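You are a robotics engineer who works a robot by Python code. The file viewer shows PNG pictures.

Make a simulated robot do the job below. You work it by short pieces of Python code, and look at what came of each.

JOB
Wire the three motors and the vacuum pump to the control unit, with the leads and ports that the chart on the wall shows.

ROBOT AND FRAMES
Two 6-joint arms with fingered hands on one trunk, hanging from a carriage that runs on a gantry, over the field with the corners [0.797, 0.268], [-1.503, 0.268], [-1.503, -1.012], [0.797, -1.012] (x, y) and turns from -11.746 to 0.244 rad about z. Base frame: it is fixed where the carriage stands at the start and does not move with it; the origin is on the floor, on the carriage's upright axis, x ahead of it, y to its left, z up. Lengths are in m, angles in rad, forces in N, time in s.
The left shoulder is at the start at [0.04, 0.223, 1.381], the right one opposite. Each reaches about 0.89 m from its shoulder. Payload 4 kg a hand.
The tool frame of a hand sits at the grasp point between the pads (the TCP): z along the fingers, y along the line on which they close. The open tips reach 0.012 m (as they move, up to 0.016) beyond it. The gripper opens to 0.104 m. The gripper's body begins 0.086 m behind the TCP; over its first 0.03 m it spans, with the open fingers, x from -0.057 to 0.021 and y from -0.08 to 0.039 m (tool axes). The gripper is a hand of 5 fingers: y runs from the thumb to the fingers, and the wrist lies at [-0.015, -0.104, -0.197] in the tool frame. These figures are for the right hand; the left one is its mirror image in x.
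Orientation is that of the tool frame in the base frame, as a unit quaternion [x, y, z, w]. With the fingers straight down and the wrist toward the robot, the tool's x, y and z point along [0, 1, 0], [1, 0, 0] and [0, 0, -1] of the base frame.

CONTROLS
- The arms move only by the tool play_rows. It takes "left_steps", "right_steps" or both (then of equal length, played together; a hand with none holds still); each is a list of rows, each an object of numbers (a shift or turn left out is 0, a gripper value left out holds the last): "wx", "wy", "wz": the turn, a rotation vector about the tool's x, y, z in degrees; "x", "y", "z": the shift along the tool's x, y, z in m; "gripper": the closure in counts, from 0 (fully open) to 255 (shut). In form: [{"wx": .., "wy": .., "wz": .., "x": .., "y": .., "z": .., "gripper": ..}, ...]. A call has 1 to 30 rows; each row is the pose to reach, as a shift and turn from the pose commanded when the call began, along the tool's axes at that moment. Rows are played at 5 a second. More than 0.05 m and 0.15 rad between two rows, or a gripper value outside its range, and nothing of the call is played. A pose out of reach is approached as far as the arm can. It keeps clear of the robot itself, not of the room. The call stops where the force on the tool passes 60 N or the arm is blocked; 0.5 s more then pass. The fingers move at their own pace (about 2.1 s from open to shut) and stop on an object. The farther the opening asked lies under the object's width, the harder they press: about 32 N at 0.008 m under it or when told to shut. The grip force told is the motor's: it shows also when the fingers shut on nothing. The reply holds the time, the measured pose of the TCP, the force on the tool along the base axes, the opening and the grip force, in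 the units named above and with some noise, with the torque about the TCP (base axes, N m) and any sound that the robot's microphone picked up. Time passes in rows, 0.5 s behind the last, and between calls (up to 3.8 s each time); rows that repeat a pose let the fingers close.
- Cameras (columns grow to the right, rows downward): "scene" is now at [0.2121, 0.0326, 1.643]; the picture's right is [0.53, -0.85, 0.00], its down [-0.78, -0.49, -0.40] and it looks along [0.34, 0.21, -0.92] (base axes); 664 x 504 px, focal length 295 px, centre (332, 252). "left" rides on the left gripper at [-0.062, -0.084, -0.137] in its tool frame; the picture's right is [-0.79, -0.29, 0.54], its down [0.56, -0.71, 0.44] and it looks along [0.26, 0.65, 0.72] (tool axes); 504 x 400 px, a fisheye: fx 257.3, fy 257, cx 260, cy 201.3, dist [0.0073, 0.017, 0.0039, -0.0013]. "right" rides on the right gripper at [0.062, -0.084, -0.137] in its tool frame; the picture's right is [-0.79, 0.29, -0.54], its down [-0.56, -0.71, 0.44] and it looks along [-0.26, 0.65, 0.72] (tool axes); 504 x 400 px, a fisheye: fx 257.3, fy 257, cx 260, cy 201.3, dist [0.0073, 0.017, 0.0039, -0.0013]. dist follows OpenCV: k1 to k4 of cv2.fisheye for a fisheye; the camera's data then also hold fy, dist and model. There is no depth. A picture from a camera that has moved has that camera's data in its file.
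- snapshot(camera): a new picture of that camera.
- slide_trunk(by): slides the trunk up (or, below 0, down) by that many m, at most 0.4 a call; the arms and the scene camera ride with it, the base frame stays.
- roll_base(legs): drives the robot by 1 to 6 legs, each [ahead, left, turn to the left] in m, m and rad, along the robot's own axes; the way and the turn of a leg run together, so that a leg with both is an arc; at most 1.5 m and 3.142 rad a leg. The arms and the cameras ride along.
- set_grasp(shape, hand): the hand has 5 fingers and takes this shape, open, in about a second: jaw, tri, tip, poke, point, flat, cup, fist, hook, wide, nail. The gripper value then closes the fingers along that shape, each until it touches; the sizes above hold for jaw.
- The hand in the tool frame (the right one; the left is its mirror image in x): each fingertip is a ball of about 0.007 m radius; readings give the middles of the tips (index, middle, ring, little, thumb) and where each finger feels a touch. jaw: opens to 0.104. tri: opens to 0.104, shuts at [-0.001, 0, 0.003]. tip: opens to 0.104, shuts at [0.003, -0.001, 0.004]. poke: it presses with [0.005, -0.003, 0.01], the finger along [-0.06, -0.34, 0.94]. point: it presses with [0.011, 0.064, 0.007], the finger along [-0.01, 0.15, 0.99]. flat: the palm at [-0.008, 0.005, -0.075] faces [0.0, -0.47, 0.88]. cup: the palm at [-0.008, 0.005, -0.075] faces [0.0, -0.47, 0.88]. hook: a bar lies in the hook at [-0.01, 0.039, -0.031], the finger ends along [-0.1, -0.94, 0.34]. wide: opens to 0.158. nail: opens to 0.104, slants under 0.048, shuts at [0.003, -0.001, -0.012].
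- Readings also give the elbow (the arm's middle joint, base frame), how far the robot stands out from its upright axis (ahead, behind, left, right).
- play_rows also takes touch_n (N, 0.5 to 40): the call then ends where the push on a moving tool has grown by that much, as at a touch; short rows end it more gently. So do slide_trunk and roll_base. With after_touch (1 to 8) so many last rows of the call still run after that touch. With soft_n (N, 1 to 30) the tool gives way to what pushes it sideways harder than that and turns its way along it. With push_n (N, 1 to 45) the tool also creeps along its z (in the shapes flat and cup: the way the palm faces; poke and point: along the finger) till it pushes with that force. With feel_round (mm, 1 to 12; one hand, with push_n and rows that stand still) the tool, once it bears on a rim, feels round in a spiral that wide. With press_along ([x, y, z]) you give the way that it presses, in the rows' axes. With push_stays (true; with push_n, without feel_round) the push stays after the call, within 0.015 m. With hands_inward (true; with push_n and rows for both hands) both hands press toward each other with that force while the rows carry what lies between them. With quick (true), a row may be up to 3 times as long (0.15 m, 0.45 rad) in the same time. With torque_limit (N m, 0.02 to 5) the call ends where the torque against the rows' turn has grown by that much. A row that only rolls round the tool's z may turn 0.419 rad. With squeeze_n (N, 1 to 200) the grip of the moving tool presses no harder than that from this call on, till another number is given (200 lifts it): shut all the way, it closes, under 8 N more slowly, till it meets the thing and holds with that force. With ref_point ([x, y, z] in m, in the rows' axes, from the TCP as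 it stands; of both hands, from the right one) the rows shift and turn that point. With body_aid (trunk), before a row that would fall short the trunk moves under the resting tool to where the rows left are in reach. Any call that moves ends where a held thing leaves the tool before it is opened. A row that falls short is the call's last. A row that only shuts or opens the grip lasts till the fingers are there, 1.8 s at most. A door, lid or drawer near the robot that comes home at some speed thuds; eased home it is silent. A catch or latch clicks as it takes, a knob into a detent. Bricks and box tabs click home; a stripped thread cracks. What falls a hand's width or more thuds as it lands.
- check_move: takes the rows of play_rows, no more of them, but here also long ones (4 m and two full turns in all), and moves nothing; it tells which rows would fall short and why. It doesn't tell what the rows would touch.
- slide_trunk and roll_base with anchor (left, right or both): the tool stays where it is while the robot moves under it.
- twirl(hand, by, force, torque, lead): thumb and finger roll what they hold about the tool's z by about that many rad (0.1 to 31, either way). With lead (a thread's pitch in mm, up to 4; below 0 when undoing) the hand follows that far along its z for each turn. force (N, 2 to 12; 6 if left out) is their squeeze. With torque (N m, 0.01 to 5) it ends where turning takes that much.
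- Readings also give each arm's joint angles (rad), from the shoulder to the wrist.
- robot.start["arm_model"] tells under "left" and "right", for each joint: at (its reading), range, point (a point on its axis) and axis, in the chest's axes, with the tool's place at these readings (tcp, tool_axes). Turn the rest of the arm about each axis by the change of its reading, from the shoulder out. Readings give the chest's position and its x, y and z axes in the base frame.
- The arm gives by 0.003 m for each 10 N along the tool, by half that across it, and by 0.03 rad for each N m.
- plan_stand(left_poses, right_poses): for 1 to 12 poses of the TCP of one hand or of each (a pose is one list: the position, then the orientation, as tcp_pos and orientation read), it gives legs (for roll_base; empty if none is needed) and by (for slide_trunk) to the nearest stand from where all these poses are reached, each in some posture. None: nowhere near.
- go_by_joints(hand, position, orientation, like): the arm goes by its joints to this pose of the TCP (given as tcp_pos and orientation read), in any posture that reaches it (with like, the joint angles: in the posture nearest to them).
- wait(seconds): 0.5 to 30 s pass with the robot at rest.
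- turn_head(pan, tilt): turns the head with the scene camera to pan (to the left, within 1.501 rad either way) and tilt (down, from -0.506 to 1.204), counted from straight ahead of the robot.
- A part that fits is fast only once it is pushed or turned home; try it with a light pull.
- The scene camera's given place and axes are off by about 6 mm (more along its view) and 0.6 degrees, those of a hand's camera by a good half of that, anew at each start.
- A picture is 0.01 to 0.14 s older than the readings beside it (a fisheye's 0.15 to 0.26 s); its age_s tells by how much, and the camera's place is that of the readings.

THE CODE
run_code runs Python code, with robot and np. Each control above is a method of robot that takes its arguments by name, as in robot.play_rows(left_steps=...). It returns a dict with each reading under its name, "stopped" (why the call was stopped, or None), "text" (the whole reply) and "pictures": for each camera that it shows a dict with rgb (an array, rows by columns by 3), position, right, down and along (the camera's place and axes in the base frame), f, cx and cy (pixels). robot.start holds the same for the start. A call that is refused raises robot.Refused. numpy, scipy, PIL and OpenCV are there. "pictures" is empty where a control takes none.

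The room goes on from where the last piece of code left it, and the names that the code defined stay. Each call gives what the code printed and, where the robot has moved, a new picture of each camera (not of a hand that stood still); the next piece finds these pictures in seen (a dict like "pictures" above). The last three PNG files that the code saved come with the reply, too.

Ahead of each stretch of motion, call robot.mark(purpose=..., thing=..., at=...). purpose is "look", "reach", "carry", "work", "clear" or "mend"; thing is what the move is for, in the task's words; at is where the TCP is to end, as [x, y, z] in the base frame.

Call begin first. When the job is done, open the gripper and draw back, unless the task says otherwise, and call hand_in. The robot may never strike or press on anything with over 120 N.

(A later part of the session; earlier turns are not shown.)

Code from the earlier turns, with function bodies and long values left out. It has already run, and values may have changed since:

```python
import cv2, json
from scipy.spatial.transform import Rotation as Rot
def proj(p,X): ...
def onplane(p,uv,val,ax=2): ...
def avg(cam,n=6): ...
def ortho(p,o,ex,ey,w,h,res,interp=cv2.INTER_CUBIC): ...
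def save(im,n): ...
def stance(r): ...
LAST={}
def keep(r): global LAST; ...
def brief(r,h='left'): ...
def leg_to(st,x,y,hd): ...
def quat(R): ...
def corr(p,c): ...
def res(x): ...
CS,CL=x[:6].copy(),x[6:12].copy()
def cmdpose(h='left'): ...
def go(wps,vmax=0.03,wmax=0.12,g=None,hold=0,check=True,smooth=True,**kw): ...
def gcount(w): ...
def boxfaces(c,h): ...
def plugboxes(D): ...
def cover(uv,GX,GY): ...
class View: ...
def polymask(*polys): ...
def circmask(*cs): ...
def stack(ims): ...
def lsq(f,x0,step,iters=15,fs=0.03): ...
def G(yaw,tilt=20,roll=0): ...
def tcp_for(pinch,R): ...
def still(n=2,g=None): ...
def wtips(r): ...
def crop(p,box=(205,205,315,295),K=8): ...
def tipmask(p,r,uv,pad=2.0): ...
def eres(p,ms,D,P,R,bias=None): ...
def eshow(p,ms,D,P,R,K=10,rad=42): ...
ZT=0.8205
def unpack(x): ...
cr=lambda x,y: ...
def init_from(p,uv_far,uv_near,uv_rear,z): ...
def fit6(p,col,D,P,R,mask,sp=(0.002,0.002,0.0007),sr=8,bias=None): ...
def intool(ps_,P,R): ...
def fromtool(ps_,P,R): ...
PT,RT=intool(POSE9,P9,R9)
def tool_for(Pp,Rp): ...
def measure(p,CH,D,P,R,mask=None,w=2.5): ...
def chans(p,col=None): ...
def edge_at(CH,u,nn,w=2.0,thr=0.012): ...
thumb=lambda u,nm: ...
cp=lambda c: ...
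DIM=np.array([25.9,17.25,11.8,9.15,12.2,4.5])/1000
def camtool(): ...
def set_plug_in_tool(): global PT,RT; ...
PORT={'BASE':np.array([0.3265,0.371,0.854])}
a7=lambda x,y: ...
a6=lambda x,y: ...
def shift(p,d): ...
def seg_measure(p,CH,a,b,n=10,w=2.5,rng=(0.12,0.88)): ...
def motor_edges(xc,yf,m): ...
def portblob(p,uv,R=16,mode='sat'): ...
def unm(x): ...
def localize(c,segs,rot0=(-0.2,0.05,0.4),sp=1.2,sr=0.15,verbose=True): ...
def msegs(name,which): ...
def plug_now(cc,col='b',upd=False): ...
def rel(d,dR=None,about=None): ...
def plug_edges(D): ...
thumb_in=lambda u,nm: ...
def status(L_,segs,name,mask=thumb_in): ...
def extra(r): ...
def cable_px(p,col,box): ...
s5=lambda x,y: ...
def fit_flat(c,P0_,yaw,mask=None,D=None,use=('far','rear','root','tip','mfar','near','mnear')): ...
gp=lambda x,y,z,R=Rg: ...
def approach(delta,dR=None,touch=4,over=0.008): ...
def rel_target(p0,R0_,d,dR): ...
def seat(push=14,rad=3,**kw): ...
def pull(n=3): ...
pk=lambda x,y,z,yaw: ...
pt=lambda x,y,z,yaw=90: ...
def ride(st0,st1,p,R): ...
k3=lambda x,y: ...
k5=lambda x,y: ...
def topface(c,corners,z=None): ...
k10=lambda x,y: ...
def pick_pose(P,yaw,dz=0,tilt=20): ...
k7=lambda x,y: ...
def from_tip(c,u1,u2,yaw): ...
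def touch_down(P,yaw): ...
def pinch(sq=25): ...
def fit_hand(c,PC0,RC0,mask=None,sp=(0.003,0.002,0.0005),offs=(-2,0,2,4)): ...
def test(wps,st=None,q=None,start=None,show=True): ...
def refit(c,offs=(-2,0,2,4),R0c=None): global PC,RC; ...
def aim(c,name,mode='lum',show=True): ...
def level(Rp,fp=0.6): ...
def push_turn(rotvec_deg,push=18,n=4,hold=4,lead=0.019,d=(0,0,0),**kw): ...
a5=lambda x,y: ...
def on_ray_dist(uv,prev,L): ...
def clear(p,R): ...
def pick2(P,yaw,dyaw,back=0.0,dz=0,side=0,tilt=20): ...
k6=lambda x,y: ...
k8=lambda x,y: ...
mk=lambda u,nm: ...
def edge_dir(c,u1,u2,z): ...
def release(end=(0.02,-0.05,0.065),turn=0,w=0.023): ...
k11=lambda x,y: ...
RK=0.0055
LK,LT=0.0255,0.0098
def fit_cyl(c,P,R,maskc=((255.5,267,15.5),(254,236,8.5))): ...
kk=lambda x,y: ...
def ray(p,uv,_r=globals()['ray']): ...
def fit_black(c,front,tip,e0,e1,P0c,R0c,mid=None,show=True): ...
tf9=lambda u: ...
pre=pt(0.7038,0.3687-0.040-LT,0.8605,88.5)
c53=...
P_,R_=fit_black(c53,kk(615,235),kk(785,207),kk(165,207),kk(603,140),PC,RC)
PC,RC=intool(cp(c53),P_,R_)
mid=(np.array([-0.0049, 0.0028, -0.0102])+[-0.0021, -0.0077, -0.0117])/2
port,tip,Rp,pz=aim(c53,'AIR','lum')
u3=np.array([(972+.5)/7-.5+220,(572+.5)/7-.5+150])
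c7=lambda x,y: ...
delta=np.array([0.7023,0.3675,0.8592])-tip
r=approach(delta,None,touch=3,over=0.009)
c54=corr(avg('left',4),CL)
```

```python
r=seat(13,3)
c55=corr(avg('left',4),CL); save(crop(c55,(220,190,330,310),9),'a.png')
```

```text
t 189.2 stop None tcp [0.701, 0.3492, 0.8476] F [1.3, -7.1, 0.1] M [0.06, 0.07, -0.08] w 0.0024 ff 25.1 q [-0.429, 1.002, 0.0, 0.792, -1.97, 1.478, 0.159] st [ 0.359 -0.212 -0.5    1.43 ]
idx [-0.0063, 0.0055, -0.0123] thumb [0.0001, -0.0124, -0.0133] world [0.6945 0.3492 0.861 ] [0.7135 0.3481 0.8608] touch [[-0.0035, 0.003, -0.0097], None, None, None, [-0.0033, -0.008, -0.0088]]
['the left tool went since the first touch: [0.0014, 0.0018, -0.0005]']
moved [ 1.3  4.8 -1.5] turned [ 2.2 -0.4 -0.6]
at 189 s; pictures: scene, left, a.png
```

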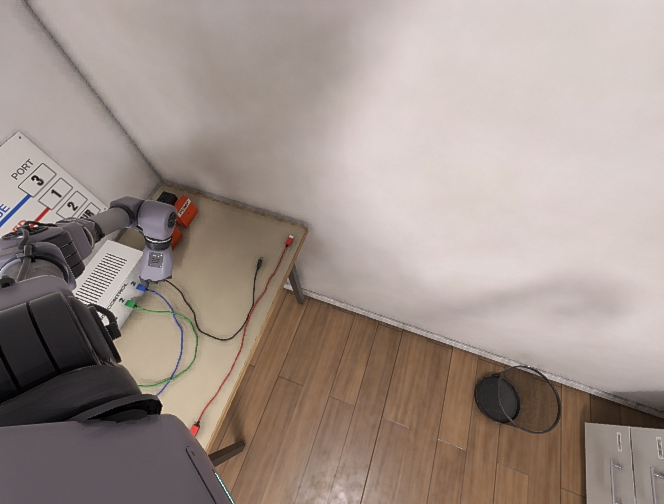

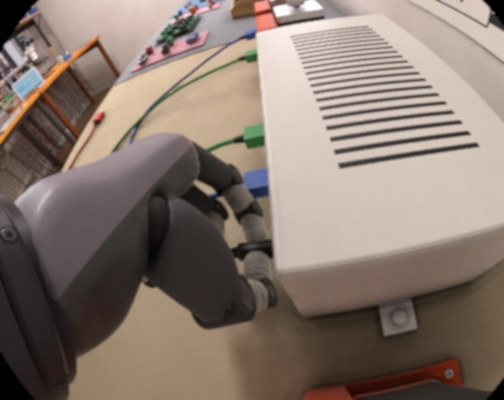

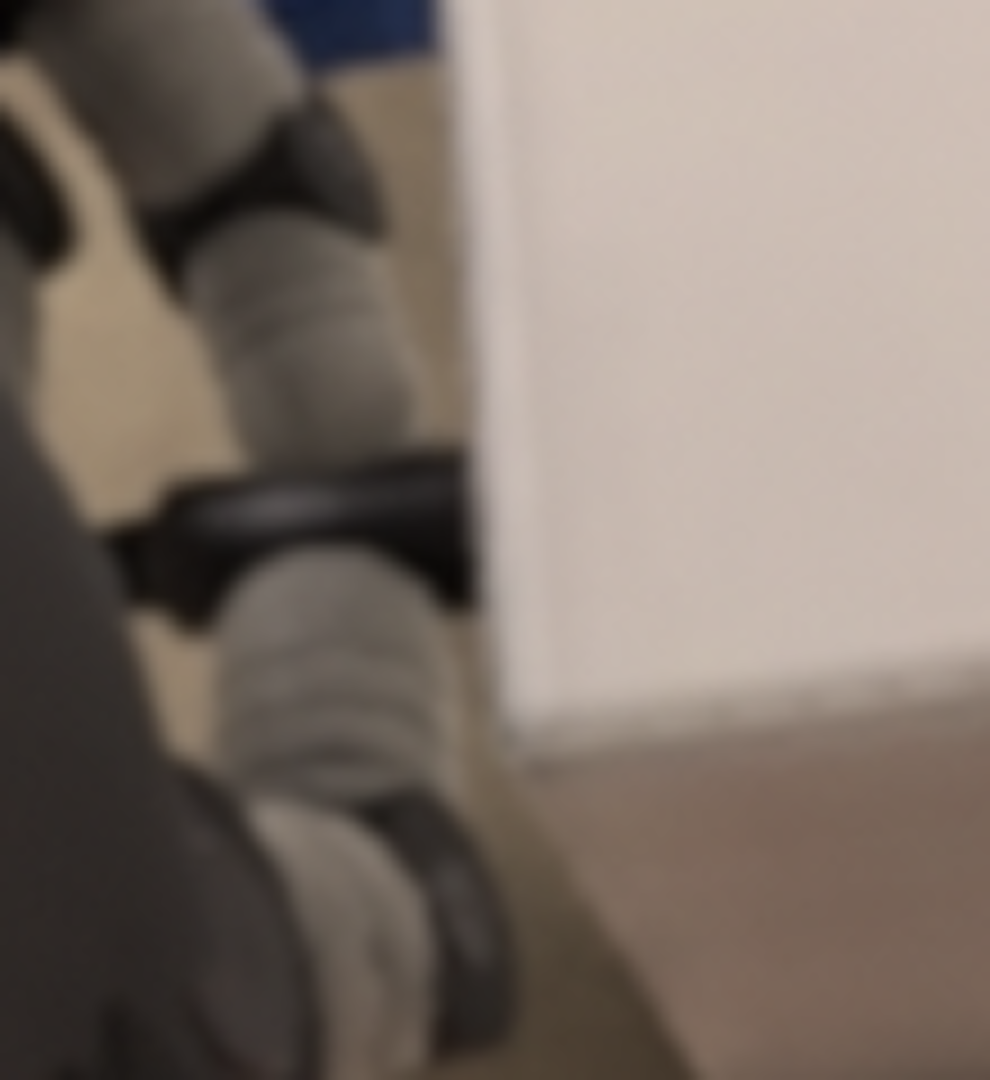

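```python
c9=lambda x,y:np.array([(x+.5)/9-.5+220,(y+.5)/9-.5+190])
def cornerpts(c,box=(260,250,330,330),K=12): return crop(c,box,K)
# reference: top and bottom right corners of the unit's face from the pre-approach picture
print('c53 top corner at z .922',onplane(c53,c7(1215,668),0.922),'bottom',onplane(c53,c7(1025,1055),ZT))
for nm,c,tc in (('c54',c54,(556,752)),('c55',c55,(512,750))):
    Pp,Rp=fromtool(cp(c),PC,RC)
    print(nm,'top corner',onplane(c,c9(*tc),0.922).round(4),'tip',(Pp+Rp[:,0]*LT).round(4),Rot.from_matrix(Rp).as_euler('ZYX',degrees=True).round(1))
save(np.hstack([crop(c54,(270,255,330,330),9),crop(c55,(270,255,330,330),9)]),'b.png')
save(np.vstack([crop(c53,(225,225,315,280),9),crop(c54,(225,225,315,280),9),crop(c55,(225,225,315,280),9)]),'a.png')
s=avg('scene',6); save(crop(s,(120,250,200,320),12),'s.png')
```

```text
c53 top corner at z .922 [0.7398 0.3675 0.922 ] bottom [0.7373 0.3688 0.8205]
c54 top corner [0.7421 0.3678 0.922 ] tip [0.7027 0.3667 0.859 ] [89.4 -1.3  0.2]
c55 top corner [0.7429 0.3684 0.922 ] tip [0.7044 0.3719 0.8596] [88.8 -3.6 -0.1]
at 189 s; pictures: b.png, a.png, s.png
```

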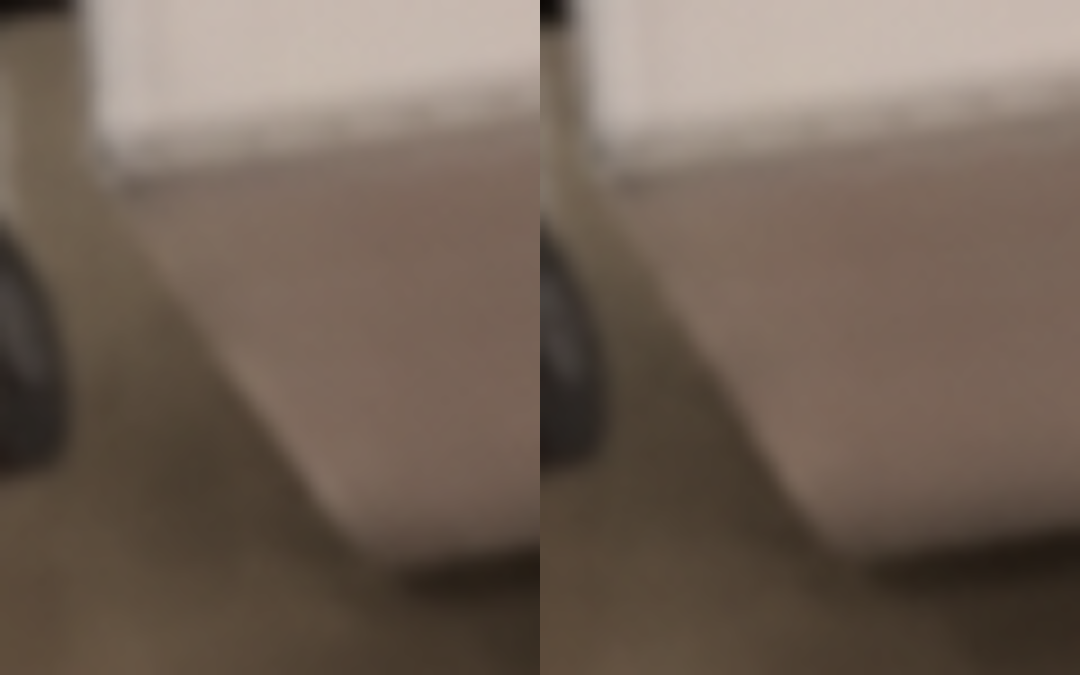

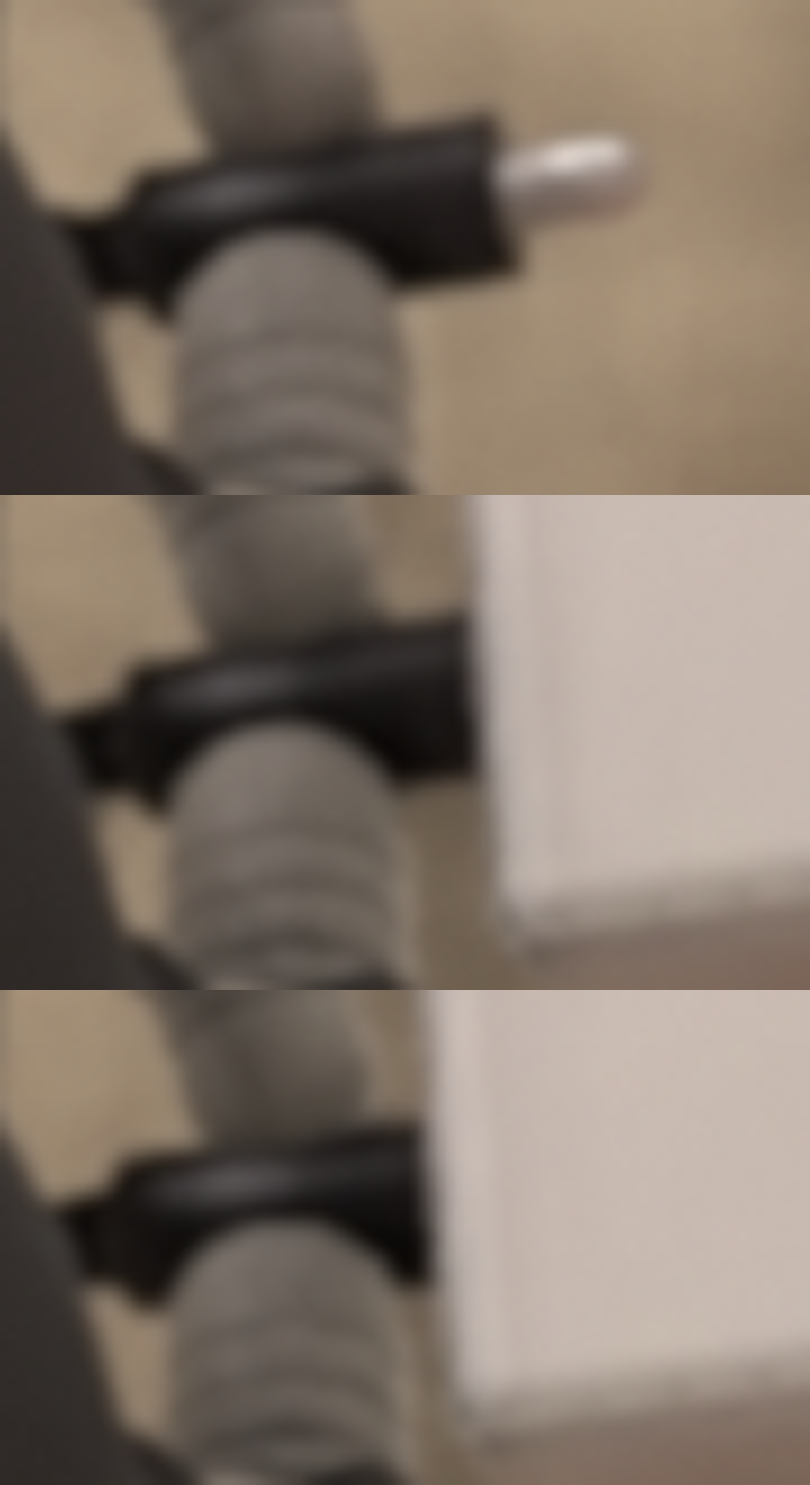

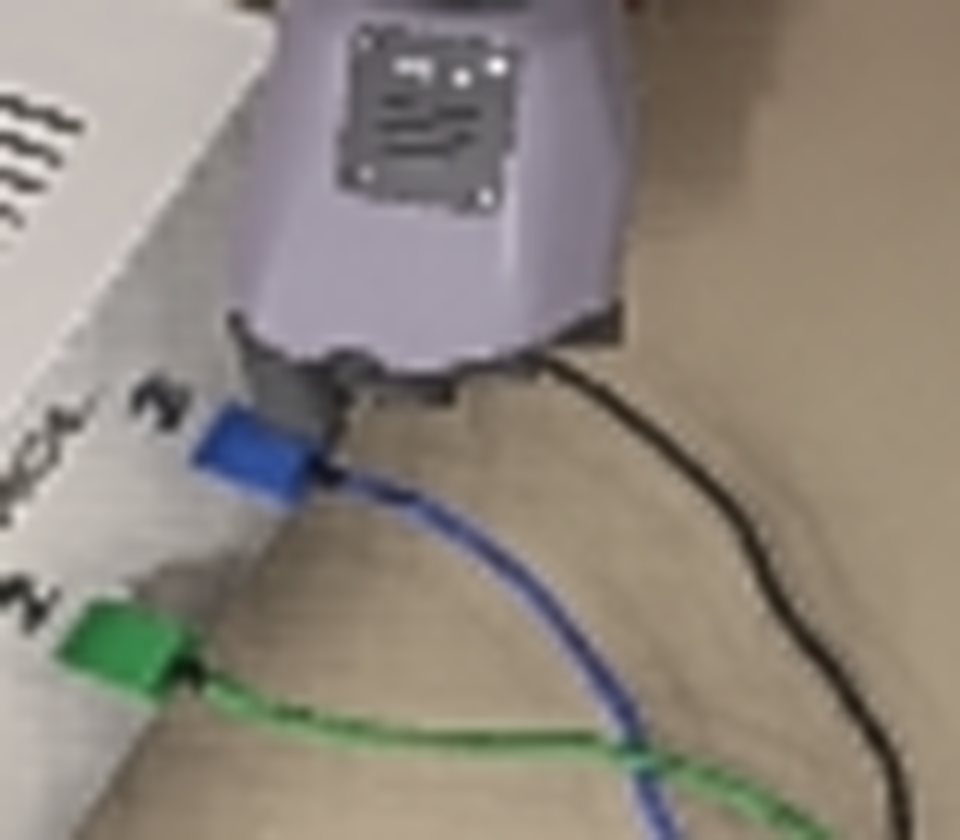

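```python
r=push_turn((-1,0,0),push=15,n=1,hold=6,squeeze_n=30)
c56=corr(avg('left',4),CL); save(crop(c56,(220,190,330,310),9),'a.png')
```

```text
t 190.9 stop None tcp [0.7019, 0.3505, 0.847] F [1.7, -14.5, 1.3] M [0.17, 0.02, -0.07] w 0.0016 ff 29.9 q [-0.415, 1.0, 0.0, 0.763, -1.967, 1.482, 0.126] st [ 0.36 -0.21 -0.5   1.43]
idx [-0.0063, 0.0055, -0.0123] thumb [0.0001, -0.0124, -0.0133] world [0.6955 0.3507 0.8604] [0.7145 0.3497 0.8601] touch [[-0.004, 0.0028, -0.0101], None, None, None, [-0.0024, -0.0082, -0.0084]]
[]
moved [ 0.9  1.3 -0.6] turned [-0.9  0.3  0.1]
at 191 s; pictures: scene, a.png
```

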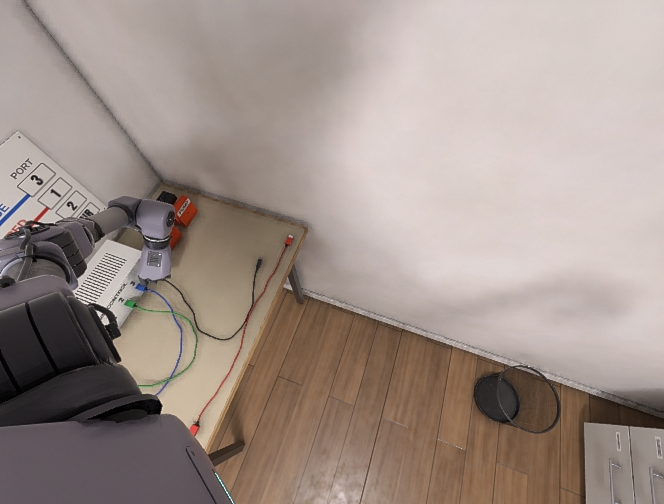

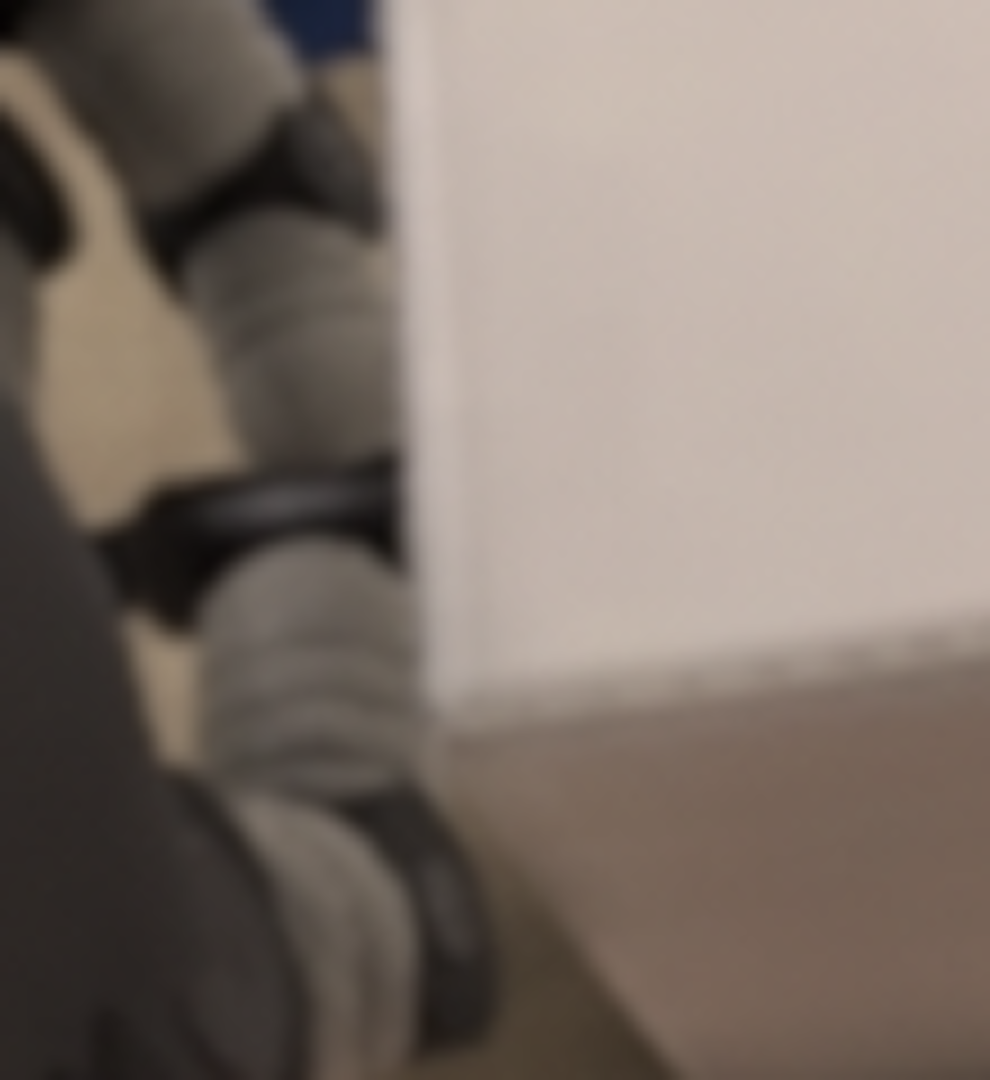

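```python
pics={k:v for k,v in globals().items() if isinstance(v,dict) and 'rgb' in v and 'position' in v}
A=PORT['AIR']
rows=[]
for k,v in pics.items():
    d=A-v['position']; dist=np.linalg.norm(d); uv=proj(v,A); h,w=v['rgb'].shape[:2]
    if 0<uv[0]<w and 0<uv[1]<h and d@v['along']>0 and d[1]>0:
        rows.append((v['f']/dist*(d[1]/dist)**0.5,k,round(dist,2),round(d[1]/dist,2),uv.round(0),v.get('model')))
for r_ in sorted(rows,key=lambda a:-a[0])[:40]: print(round(r_[0]),r_[1:])
```

```text
949 ('c30', np.float64(0.17), np.float64(0.37), array([401., 255.]), 'fisheye')
936 ('L30', np.float64(0.17), np.float64(0.37), array([399., 257.]), 'fisheye')
930 ('c39', np.float64(0.15), np.float64(0.28), array([393., 313.]), 'fisheye')
913 ('L39', np.float64(0.15), np.float64(0.27), array([390., 314.]), 'fisheye')
889 ('c31', np.float64(0.16), np.float64(0.31), array([421., 388.]), 'fisheye')
880 ('L31', np.float64(0.16), np.float64(0.3), array([418., 390.]), 'fisheye')
870 ('c38', np.float64(0.2), np.float64(0.47), array([148., 165.]), 'fisheye')
863 ('L38', np.float64(0.21), np.float64(0.47), array([149., 166.]), 'fisheye')
862 ('L37', np.float64(0.21), np.float64(0.47), array([149., 166.]), 'fisheye')
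805 ('c36', np.float64(0.23), np.float64(0.5), array([174., 170.]), 'fisheye')
799 ('L36', np.float64(0.23), np.float64(0.5), array([175., 171.]), 'fisheye')
755 ('c45', np.float64(0.19), np.float64(0.32), array([407., 294.]), 'fisheye')
752 ('c35', np.float64(0.19), np.float64(0.32), array([391., 311.]), 'fisheye')
745 ('L45', np.float64(0.19), np.float64(0.31), array([405., 296.]), 'fisheye')
745 ('L35', np.float64(0.19), np.float64(0.32), array([389., 313.]), 'fisheye')
733 ('c29', np.float64(0.27), np.float64(0.6), array([ 63., 190.]), 'fisheye')
732 ('L28', np.float64(0.27), np.float64(0.61), array([ 66., 190.]), 'fisheye')
729 ('L29', np.float64(0.27), np.float64(0.61), array([ 65., 190.]), 'fisheye')
729 ('c25', np.float64(0.3), np.float64(0.72), array([478., 224.]), 'fisheye')
727 ('L25', np.float64(0.3), np.float64(0.72), array([477., 227.]), 'fisheye')
698 ('c27', np.float64(0.28), np.float64(0.59), array([ 78., 202.]), 'fisheye')
694 ('L27', np.float64(0.28), np.float64(0.59), array([ 79., 202.]), 'fisheye')
665 ('c26', np.float64(0.29), np.float64(0.54), array([275., 145.]), 'fisheye')
660 ('L26', np.float64(0.29), np.float64(0.54), array([275., 147.]), 'fisheye')
631 ('c53', np.float64(0.16), np.float64(0.15), array([361., 234.]), 'fisheye')
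460 ('c41', np.float64(0.15), np.float64(0.07), array([308., 322.]), 'fisheye')
436 ('L41', np.float64(0.15), np.float64(0.06), array([306., 323.]), 'fisheye')
287 ('L2', np.float64(0.65), np.float64(0.53), array([233., 363.]), 'fisheye')
215 ('s', np.float64(1.06), np.float64(0.6), array([153., 275.]), None)
190 ('cA', np.float64(1.11), np.float64(0.51), array([237., 224.]), None)
187 ('A20', np.float64(1.11), np.float64(0.5), array([241., 228.]), None)
187 ('A23', np.float64(1.11), np.float64(0.5), array([241., 228.]), None)
176 ('A2', np.float64(1.15), np.float64(0.47), array([264., 203.]), None)
176 ('A3', np.float64(1.15), np.float64(0.47), array([264., 203.]), None)
176 ('A4', np.float64(1.15), np.float64(0.47), array([264., 203.]), None)
176 ('A16', np.float64(1.15), np.float64(0.47), array([264., 203.]), None)
175 ('A0', np.float64(0.99), np.float64(0.34), array([325., 181.]), None)
175 ('A1', np.float64(0.99), np.float64(0.34), array([325., 181.]), None)
148 ('L0', np.float64(0.52), np.float64(0.09), array([299., 179.]), 'fisheye')
148 ('L_', np.float64(0.52), np.float64(0.09), array([299., 179.]), 'fisheye')
at 191 s; pictures: none, as the robot has not moved
```

```python
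ims=[]
for k in ('c30','c39','c31','c38','c36','c25','c29','c53'):
    im=ortho(pics[k],(0.625,0.3683,0.885),(1,0,0),(0,0,-1),0.12,0.045,0.00015).copy()
    cv2.line(im,(0,int((0.885-0.8587)/0.00015)),(im.shape[1],int((0.885-0.8587)/0.00015)),(255,0,0),1)
    for x in (0.6513,0.7038): cv2.line(im,(int((x-0.625)/0.00015),0),(int((x-0.625)/0.00015),im.shape[0]),(255,0,0),1)
    cv2.putText(im,k,(5,25),0,0.8,(0,0,255),2); ims.append(im)
save(np.vstack([np.hstack(ims[i:i+2]) for i in range(0,8,2)]),'a.png')
```

```text
at 191 s; pictures: a.png
```

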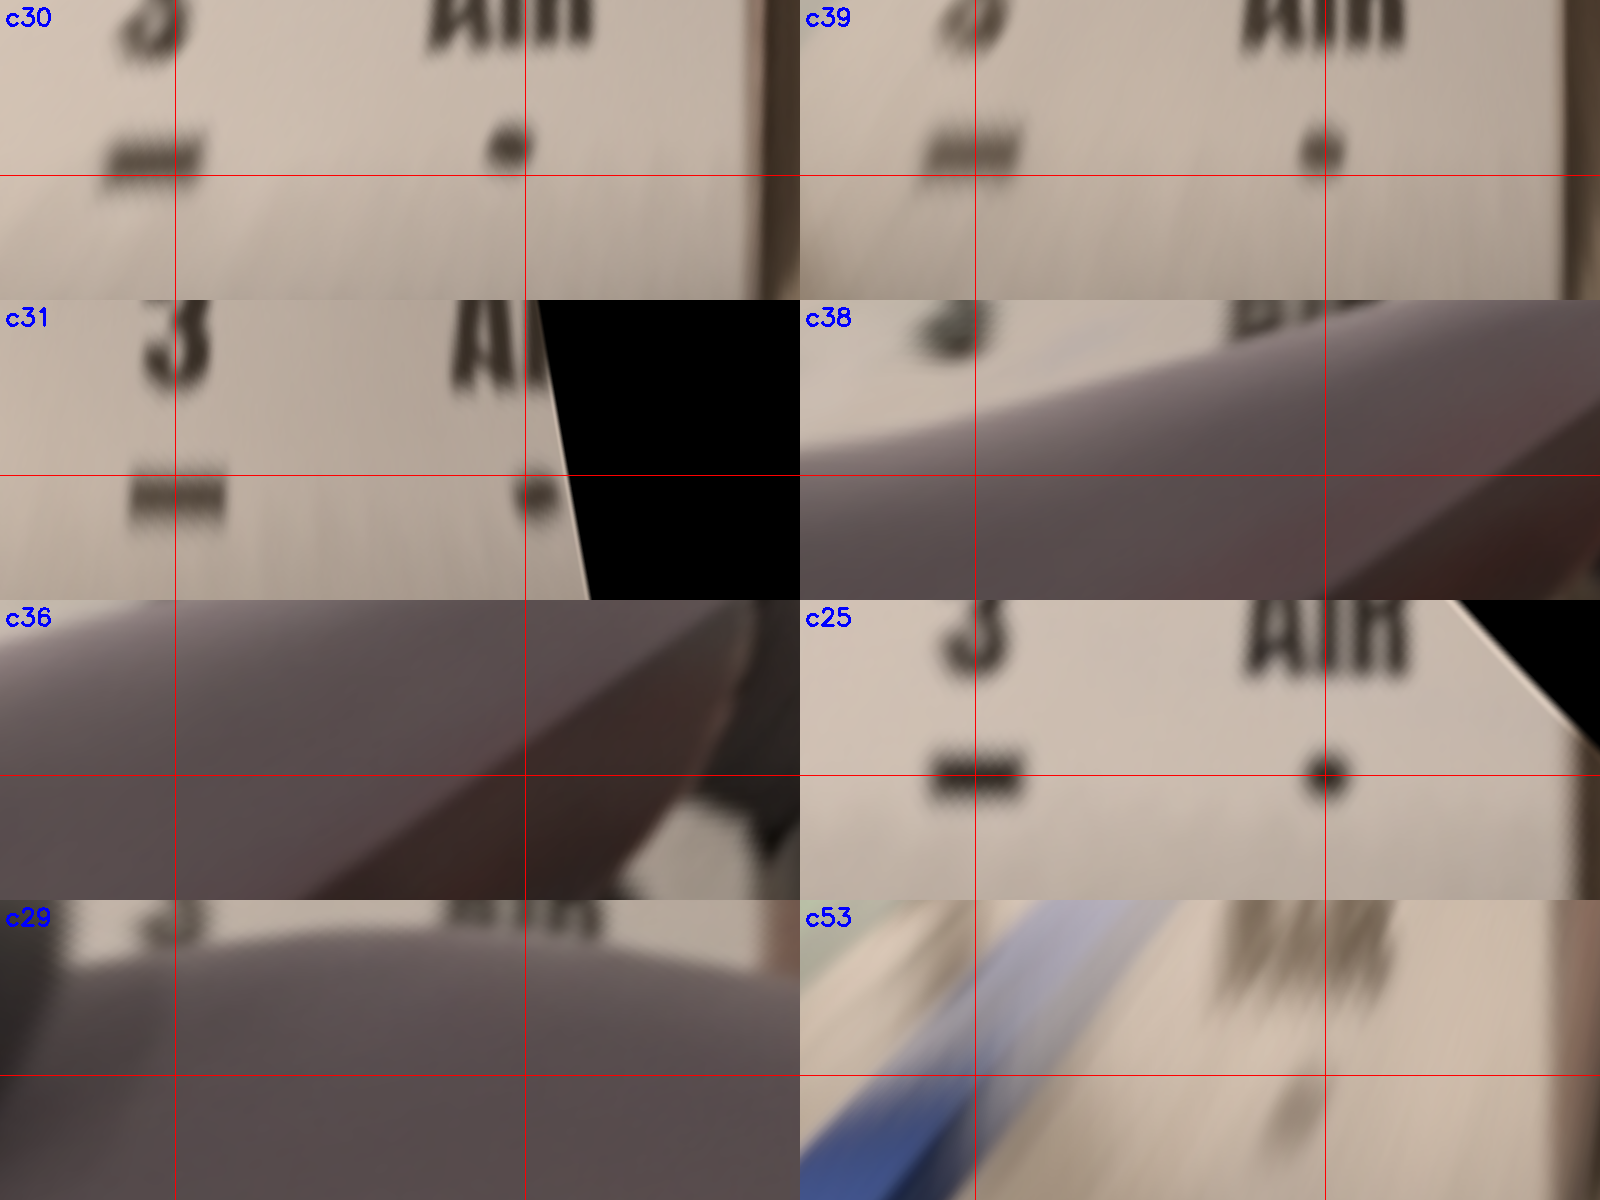

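```python
c57=corr(avg('left',10),CL)
def gam(im): return (255*(im/255.)**0.55).astype(np.uint8)
save(np.vstack([np.hstack([gam(crop(c,(225,230,285,270),13)) for c in pr]) for pr in ((c53,c54),(c55,c57))]),'a.png')
for nm,c,tc in (('c54',c54,(556,752)),('c55',c55,(512,750)),('c57',c57,(436,722))):
    print(nm,onplane(c,c9(*tc),0.922).round(4),c['position'])
r=robot.snapshot(camera='left'); print(r['text'][:700])
```

```text
c54 [0.7421 0.3678 0.922 ] [0.7691 0.3821 0.9998]
c55 [0.7429 0.3684 0.922 ] [0.7702 0.3809 1.0013]
c57 [0.7421 0.3693 0.922 ] [0.7712 0.3859 1.0013]
taken
at 191 s; pictures: a.png
```

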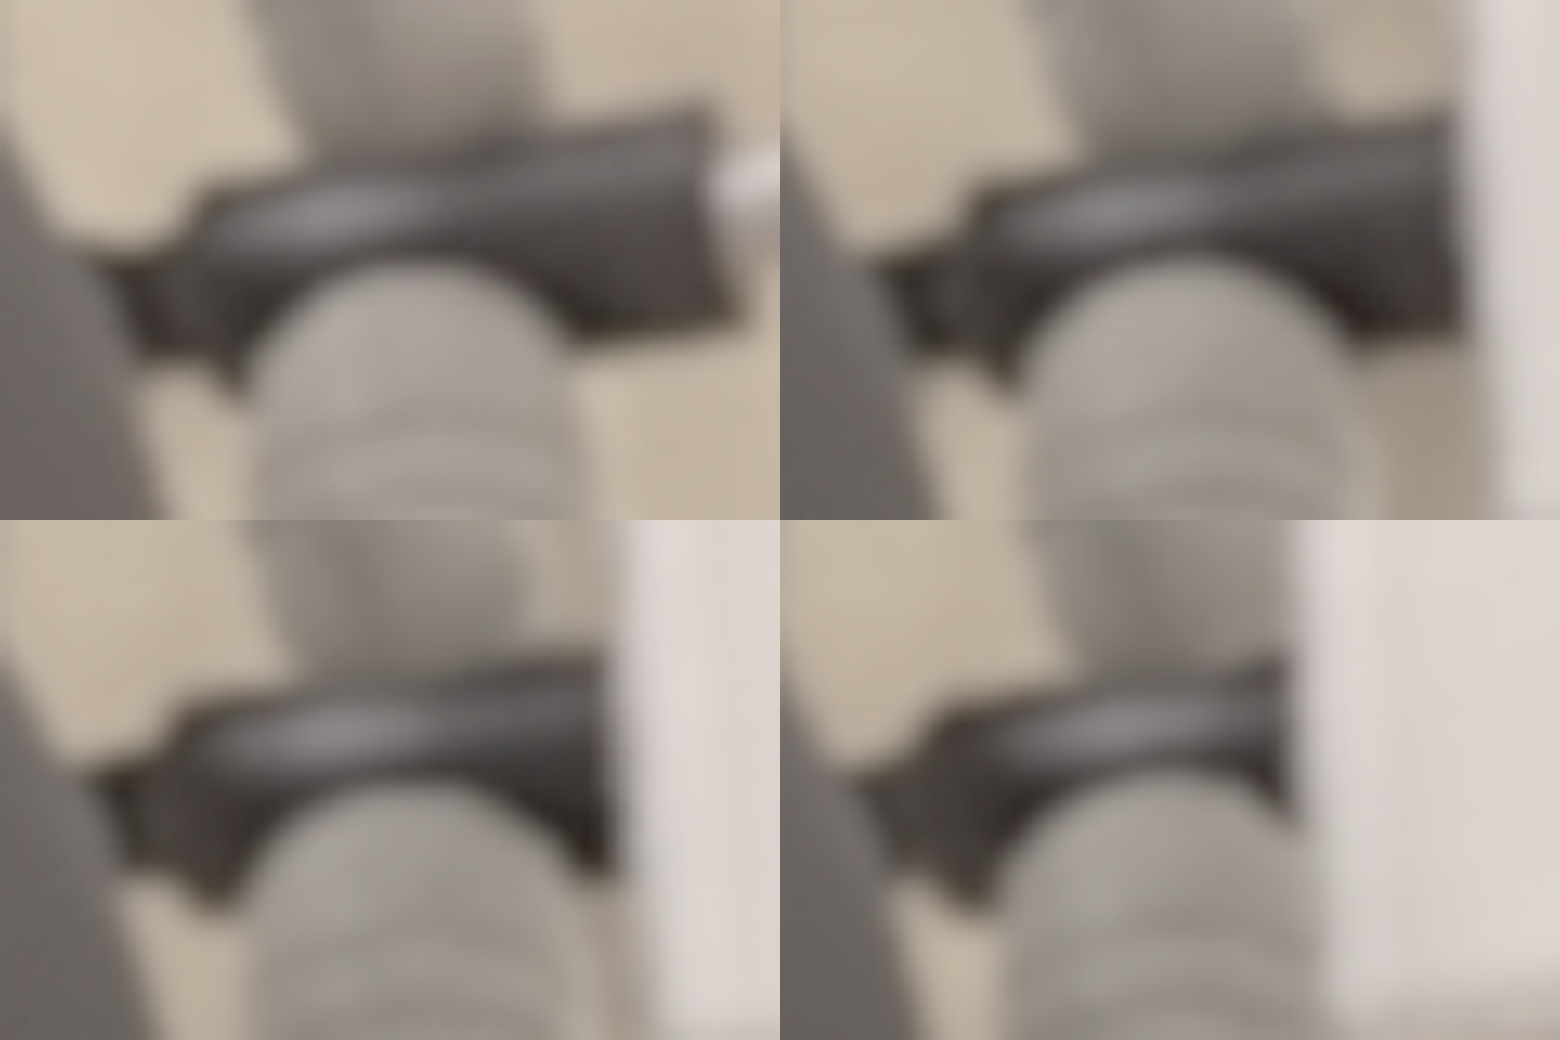

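```python
r=push_turn((-1.5,0,0),push=8,n=3,hold=4,d=(-0.0005,0,0.0022),squeeze_n=30)
p_,R_=cmdpose(); t=r['left_touch']; print('contact mid',p_+R_@((np.array(t[0])+t[4])/2))
c58=corr(avg('left',6),CL); save(crop(c58,(220,190,330,310),9),'a.png')
```

```text
t 192.4 stop None tcp [0.7016, 0.3498, 0.8493] F [3.4, -8.3, -3.7] M [0.01, 0.03, -0.06] w 0.0011 ff 30.4 q [-0.429, 1.009, 0.0, 0.766, -1.932, 1.482, 0.099] st [ 0.359 -0.211 -0.5    1.43 ]
idx [-0.0063, 0.0055, -0.0123] thumb [0.0001, -0.0124, -0.0133] world [0.6951 0.3504 0.8627] [0.7141 0.3492 0.8625] touch [[-0.0039, 0.0033, -0.01], None, None, None, [-0.002, -0.0081, -0.0082]]
[]
moved [-0.3 -0.7  2.3] turned [-1.6 -0.1 -0.3]
contact mid [0.7035 0.3505 0.859 ]
at 192 s; pictures: scene, a.png
```

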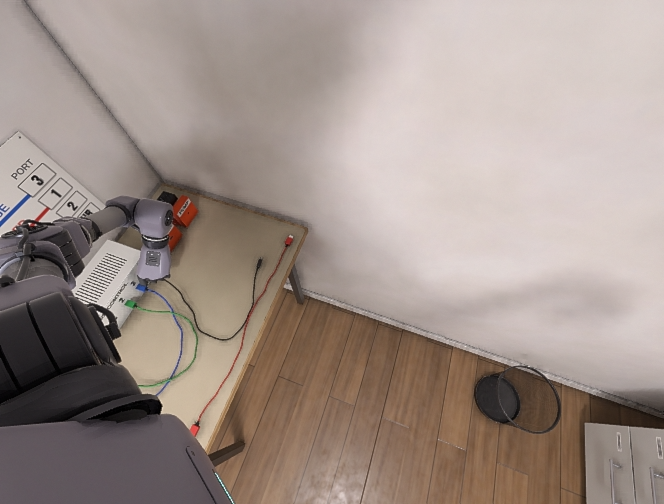

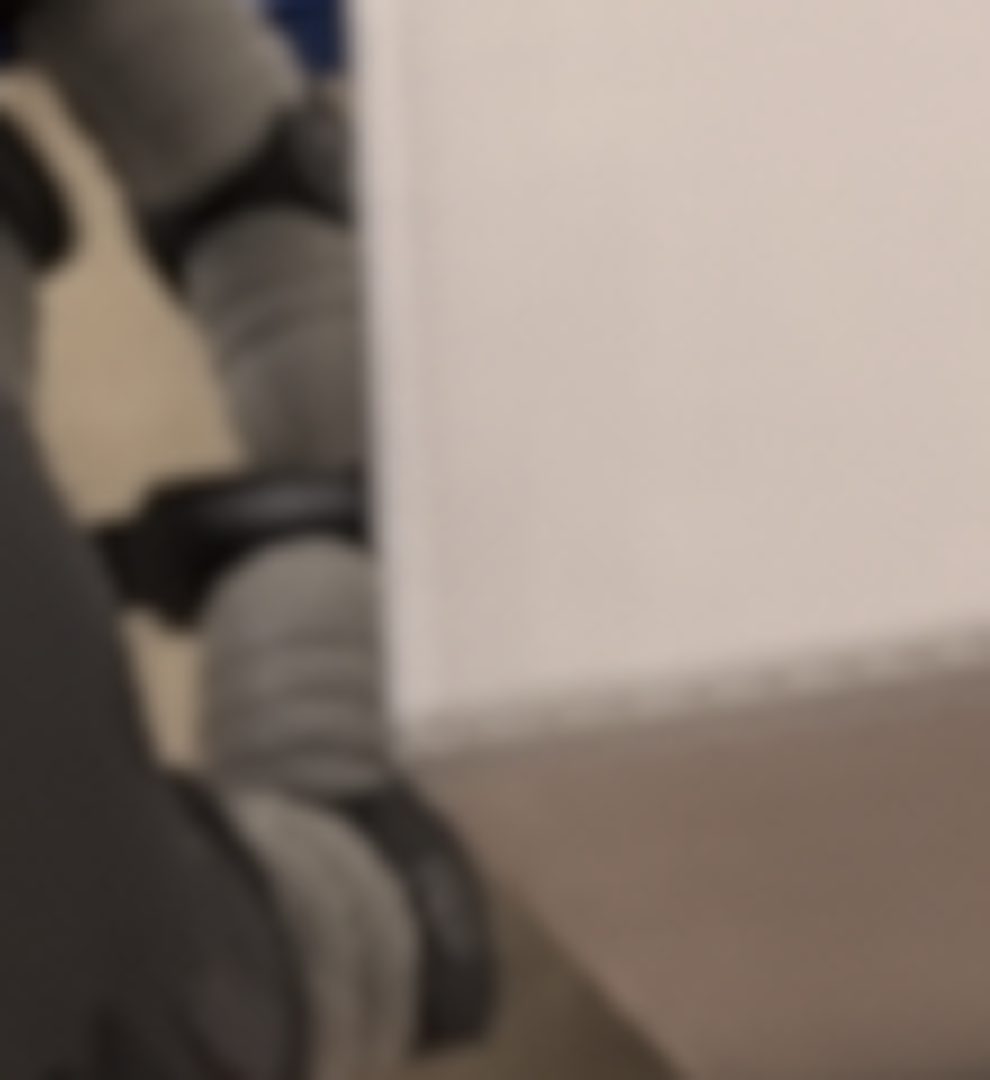

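```python
def overlay(c,front,ax,box=(225,225,300,275),K=14,col=(0,255,255),im=None):
    im=gam(crop(c,box,K)).copy() if im is None else im; tf=lambda u:tuple(np.round((u-box[:2]+.5)*K-.5).astype(int).tolist())
    n=np.cross(front-c['position'],ax); n/=np.linalg.norm(n); m=np.cross(ax,n)
    for s_ in (1,-1):
        cv2.line(im,tf(proj(c,front-ax*LK+s_*n*RK)),tf(proj(c,front+s_*n*RK)),col,1)
        cv2.line(im,tf(proj(c,front+ax*LT+s_*n*0.0026)),tf(proj(c,front+s_*n*0.0026)),col,1)
    for e in (front,front-ax*LK):
        th=np.linspace(0,2*np.pi,30); pts=np.array([tf(u) for u in proj(c,e+RK*(np.cos(th)[:,None]*n+np.sin(th)[:,None]*m))]); cv2.polylines(im,[pts],True,col,1)
    return im
ims=[]
P_,R_=fromtool(cp(c53),PC,RC); ims.append(overlay(c53,P_,R_[:,0]))
for c,tc in ((c55,(512,750)),(c57,(436,722)),(c58,(398,735))):
    off=onplane(c,c9(*tc),0.922)-np.array([0.7398,0.3675,0.922]); hole=np.array([0.7022,0.3675,0.8587])+off; print(off.round(4),hole.round(4))
    ims.append(overlay(c,hole-[0,0.007,0],np.array([0,1.,0])))
save(np.vstack([np.hstack(ims[:2]),np.hstack(ims[2:])]),'a.png')
```

```text
[0.0031 0.0009 0.    ] [0.7053 0.3684 0.8587]
[0.0023 0.0018 0.    ] [0.7045 0.3693 0.8587]
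[0.0027 0.001  0.    ] [0.7049 0.3685 0.8587]
at 192 s; pictures: none, as the robot has not moved
```

View a.png

```text
The path a.png is not an absolute path, it should start with `/`. Maybe you meant /a.png?
```

```python
big=np.vstack([np.hstack(ims[:2]),np.hstack(ims[2:])]); print(big.shape)
save(cv2.resize(big,None,fx=0.75,fy=0.75,interpolation=cv2.INTER_AREA),'b.png')
```

```text
(1400, 2100, 3)
at 192 s; pictures: b.png
```

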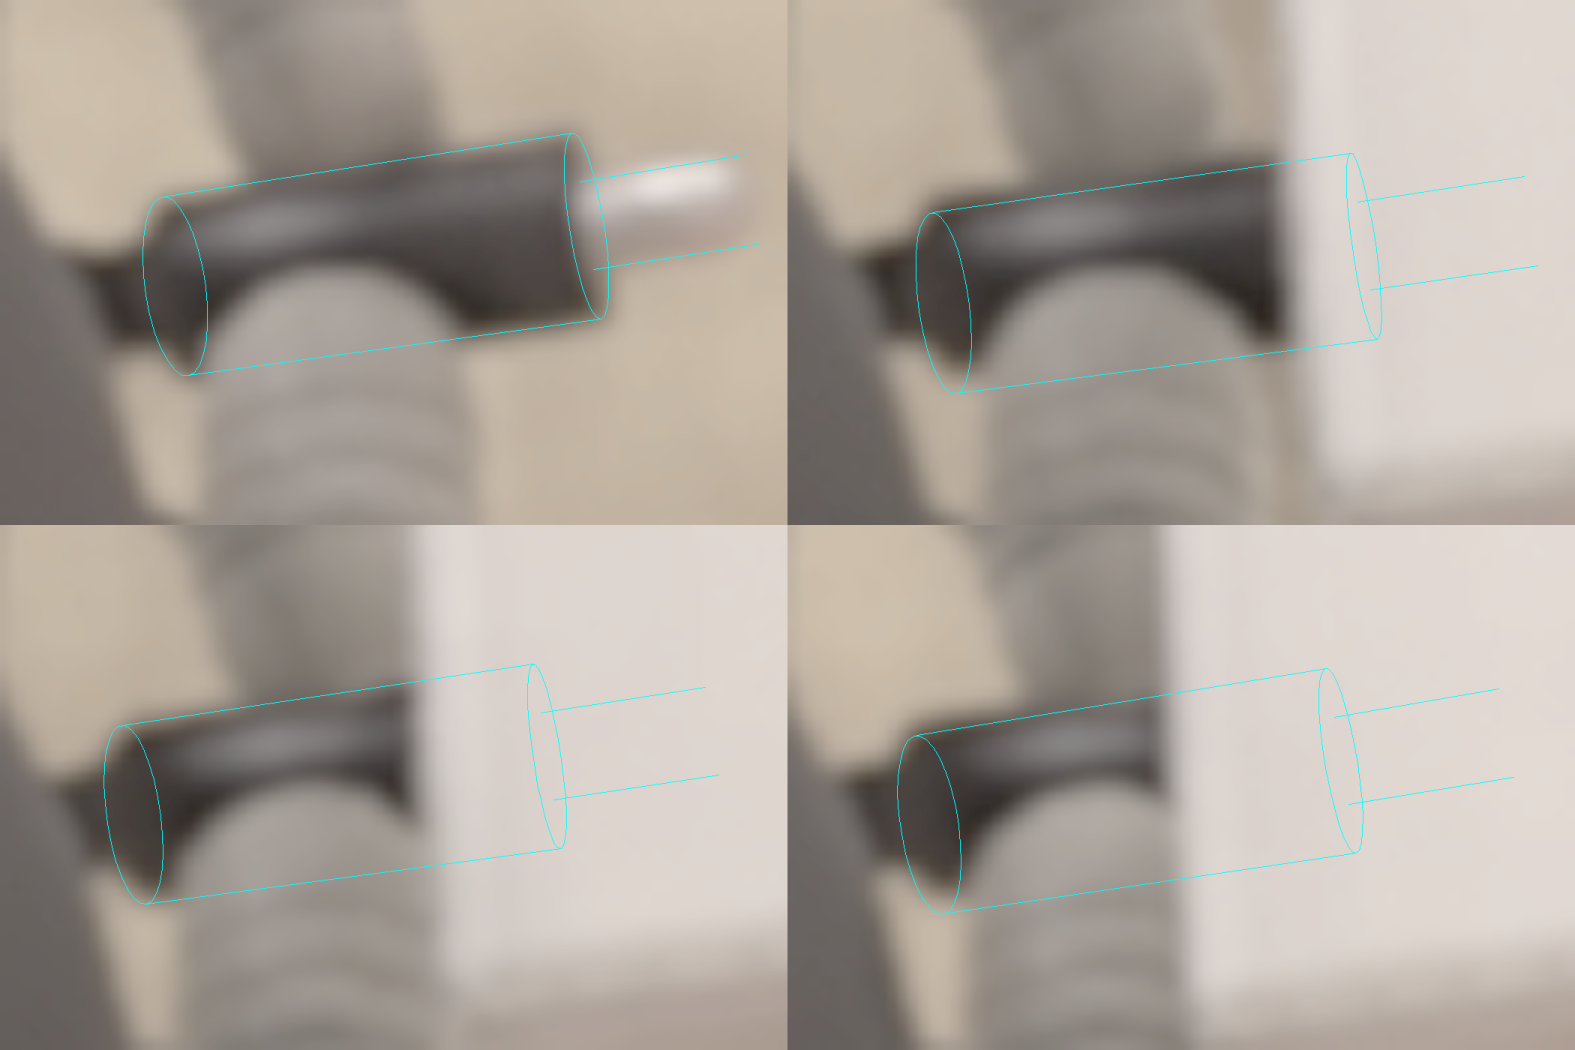

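```python
def reg(c,ref,o,w,h,res=0.0002):
    a=ortho(ref,o,(1,0,0),(0,1,0),w,h,res).mean(2).astype(np.float32); b=ortho(c,o,(1,0,0),(0,1,0),w,h,res).mean(2).astype(np.float32)
    a=a-cv2.GaussianBlur(a,(0,0),20); b=b-cv2.GaussianBlur(b,(0,0),20); m=25
    s_=cv2.matchTemplate(b,a[m:-m,m:-m],cv2.TM_CCOEFF_NORMED); i=np.unravel_index(s_.argmax(),s_.shape); return ((np.array(i[::-1])-m)*res*1000).round(1),round(float(s_.max()),2)
scr=onplane(c53,np.array([455.,297]),ZT+0.003); gr=onplane(c53,np.array([428.,146]),0.922); print(scr,gr)
for nm,c in (('c54',c54),('c55',c55),('c57',c57),('c58',c58)):
    print(nm,'screw',reg(c,c53,scr-[0.018,0.018,0],0.036,0.036),'grille',reg(c,c53,gr-[0.025,0.015,0],0.04,0.04),'corner',reg(c,c53,np.array([0.715,0.362,0.922]),0.035,0.035))
ims=[ortho(c,(0.66,0.35,0.922),(1,0,0),(0,1,0),0.1,0.07,0.0002)[::-1] for c in (c53,c54,c57,c58)]
save(np.vstack([np.hstack(ims[:2]),np.hstack(ims[2:])]),'a.png')
```

```text
[0.7502 0.4317 0.8235] [0.7005 0.3975 0.922 ]
c54 screw (array([3.4, 0.2]), 0.96) grille (array([0.8, 0.4]), 0.98) corner (array([ 2.2, -0.2]), 0.86)
c55 screw (array([3.8, 0.4]), 0.96) grille (array([2. , 0.8]), 0.99) corner (array([3. , 0.2]), 0.85)
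c57 screw (array([3.8, 1.8]), 0.96) grille (array([0.4, 2. ]), 0.97) corner (array([2.4, 1. ]), 0.84)
c58 screw (array([3.6, 0. ]), 0.96) grille (array([2. , 0.4]), 0.99) corner (array([3. , 0.4]), 0.87)
at 192 s; pictures: a.png
```

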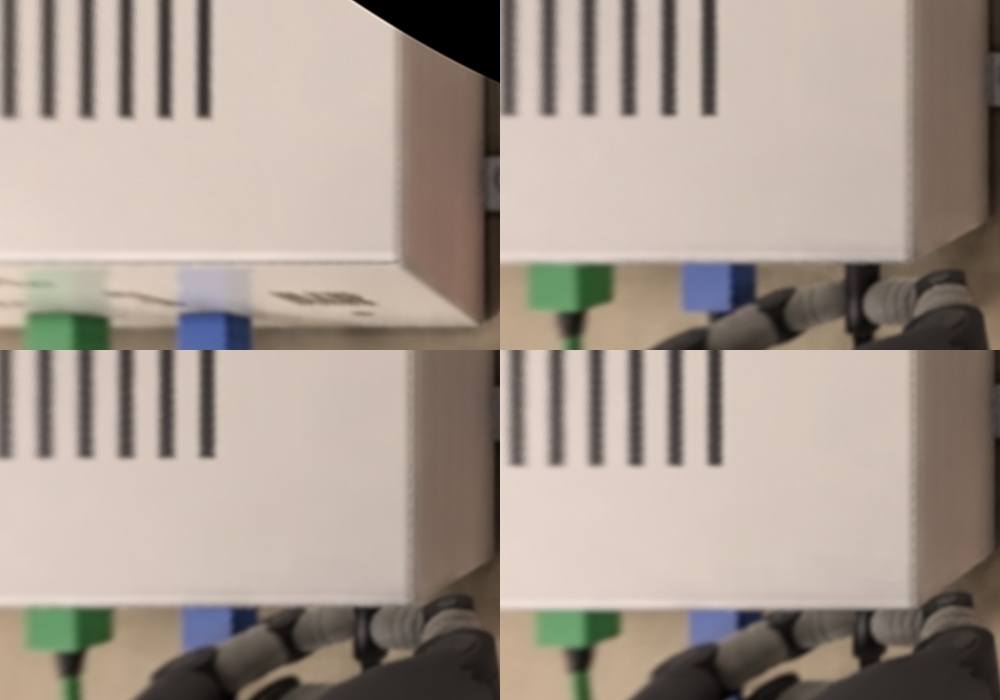

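```python
r=push_turn((0,0,0),push=18,n=1,hold=6,d=(0.0008,0,-0.0003),squeeze_n=35)
p_,R_=cmdpose(); t=r['left_touch']; print('contact mid',p_+R_@((np.array(t[0])+t[4])/2))
c59=corr(avg('left',6),CL); save(crop(c59,(220,190,330,310),9),'a.png')
```

```text
t 194.3 stop None tcp [0.7011, 0.3548, 0.8488] F [-0.1, -12.5, 0.5] M [0.07, -0.05, 0.08] w 0.0011 ff 31.8 q [-0.422, 1.009, 0.0, 0.744, -1.936, 1.48, 0.084] st [ 0.359 -0.212 -0.499  1.43 ]
idx [-0.0063, 0.0055, -0.0123] thumb [0.0042, -0.0105, -0.0141] world [0.6946 0.3554 0.8622] [0.713  0.3498 0.8614] touch [[-0.0031, 0.0031, -0.0093], None, None, None, [0.002, -0.0057, -0.0105]]
[]
moved [-0.5  5.  -0.5] turned [0.1 0.1 0.3]
contact mid [0.7027 0.3528 0.8585]
at 194 s; pictures: scene, left, a.png
```

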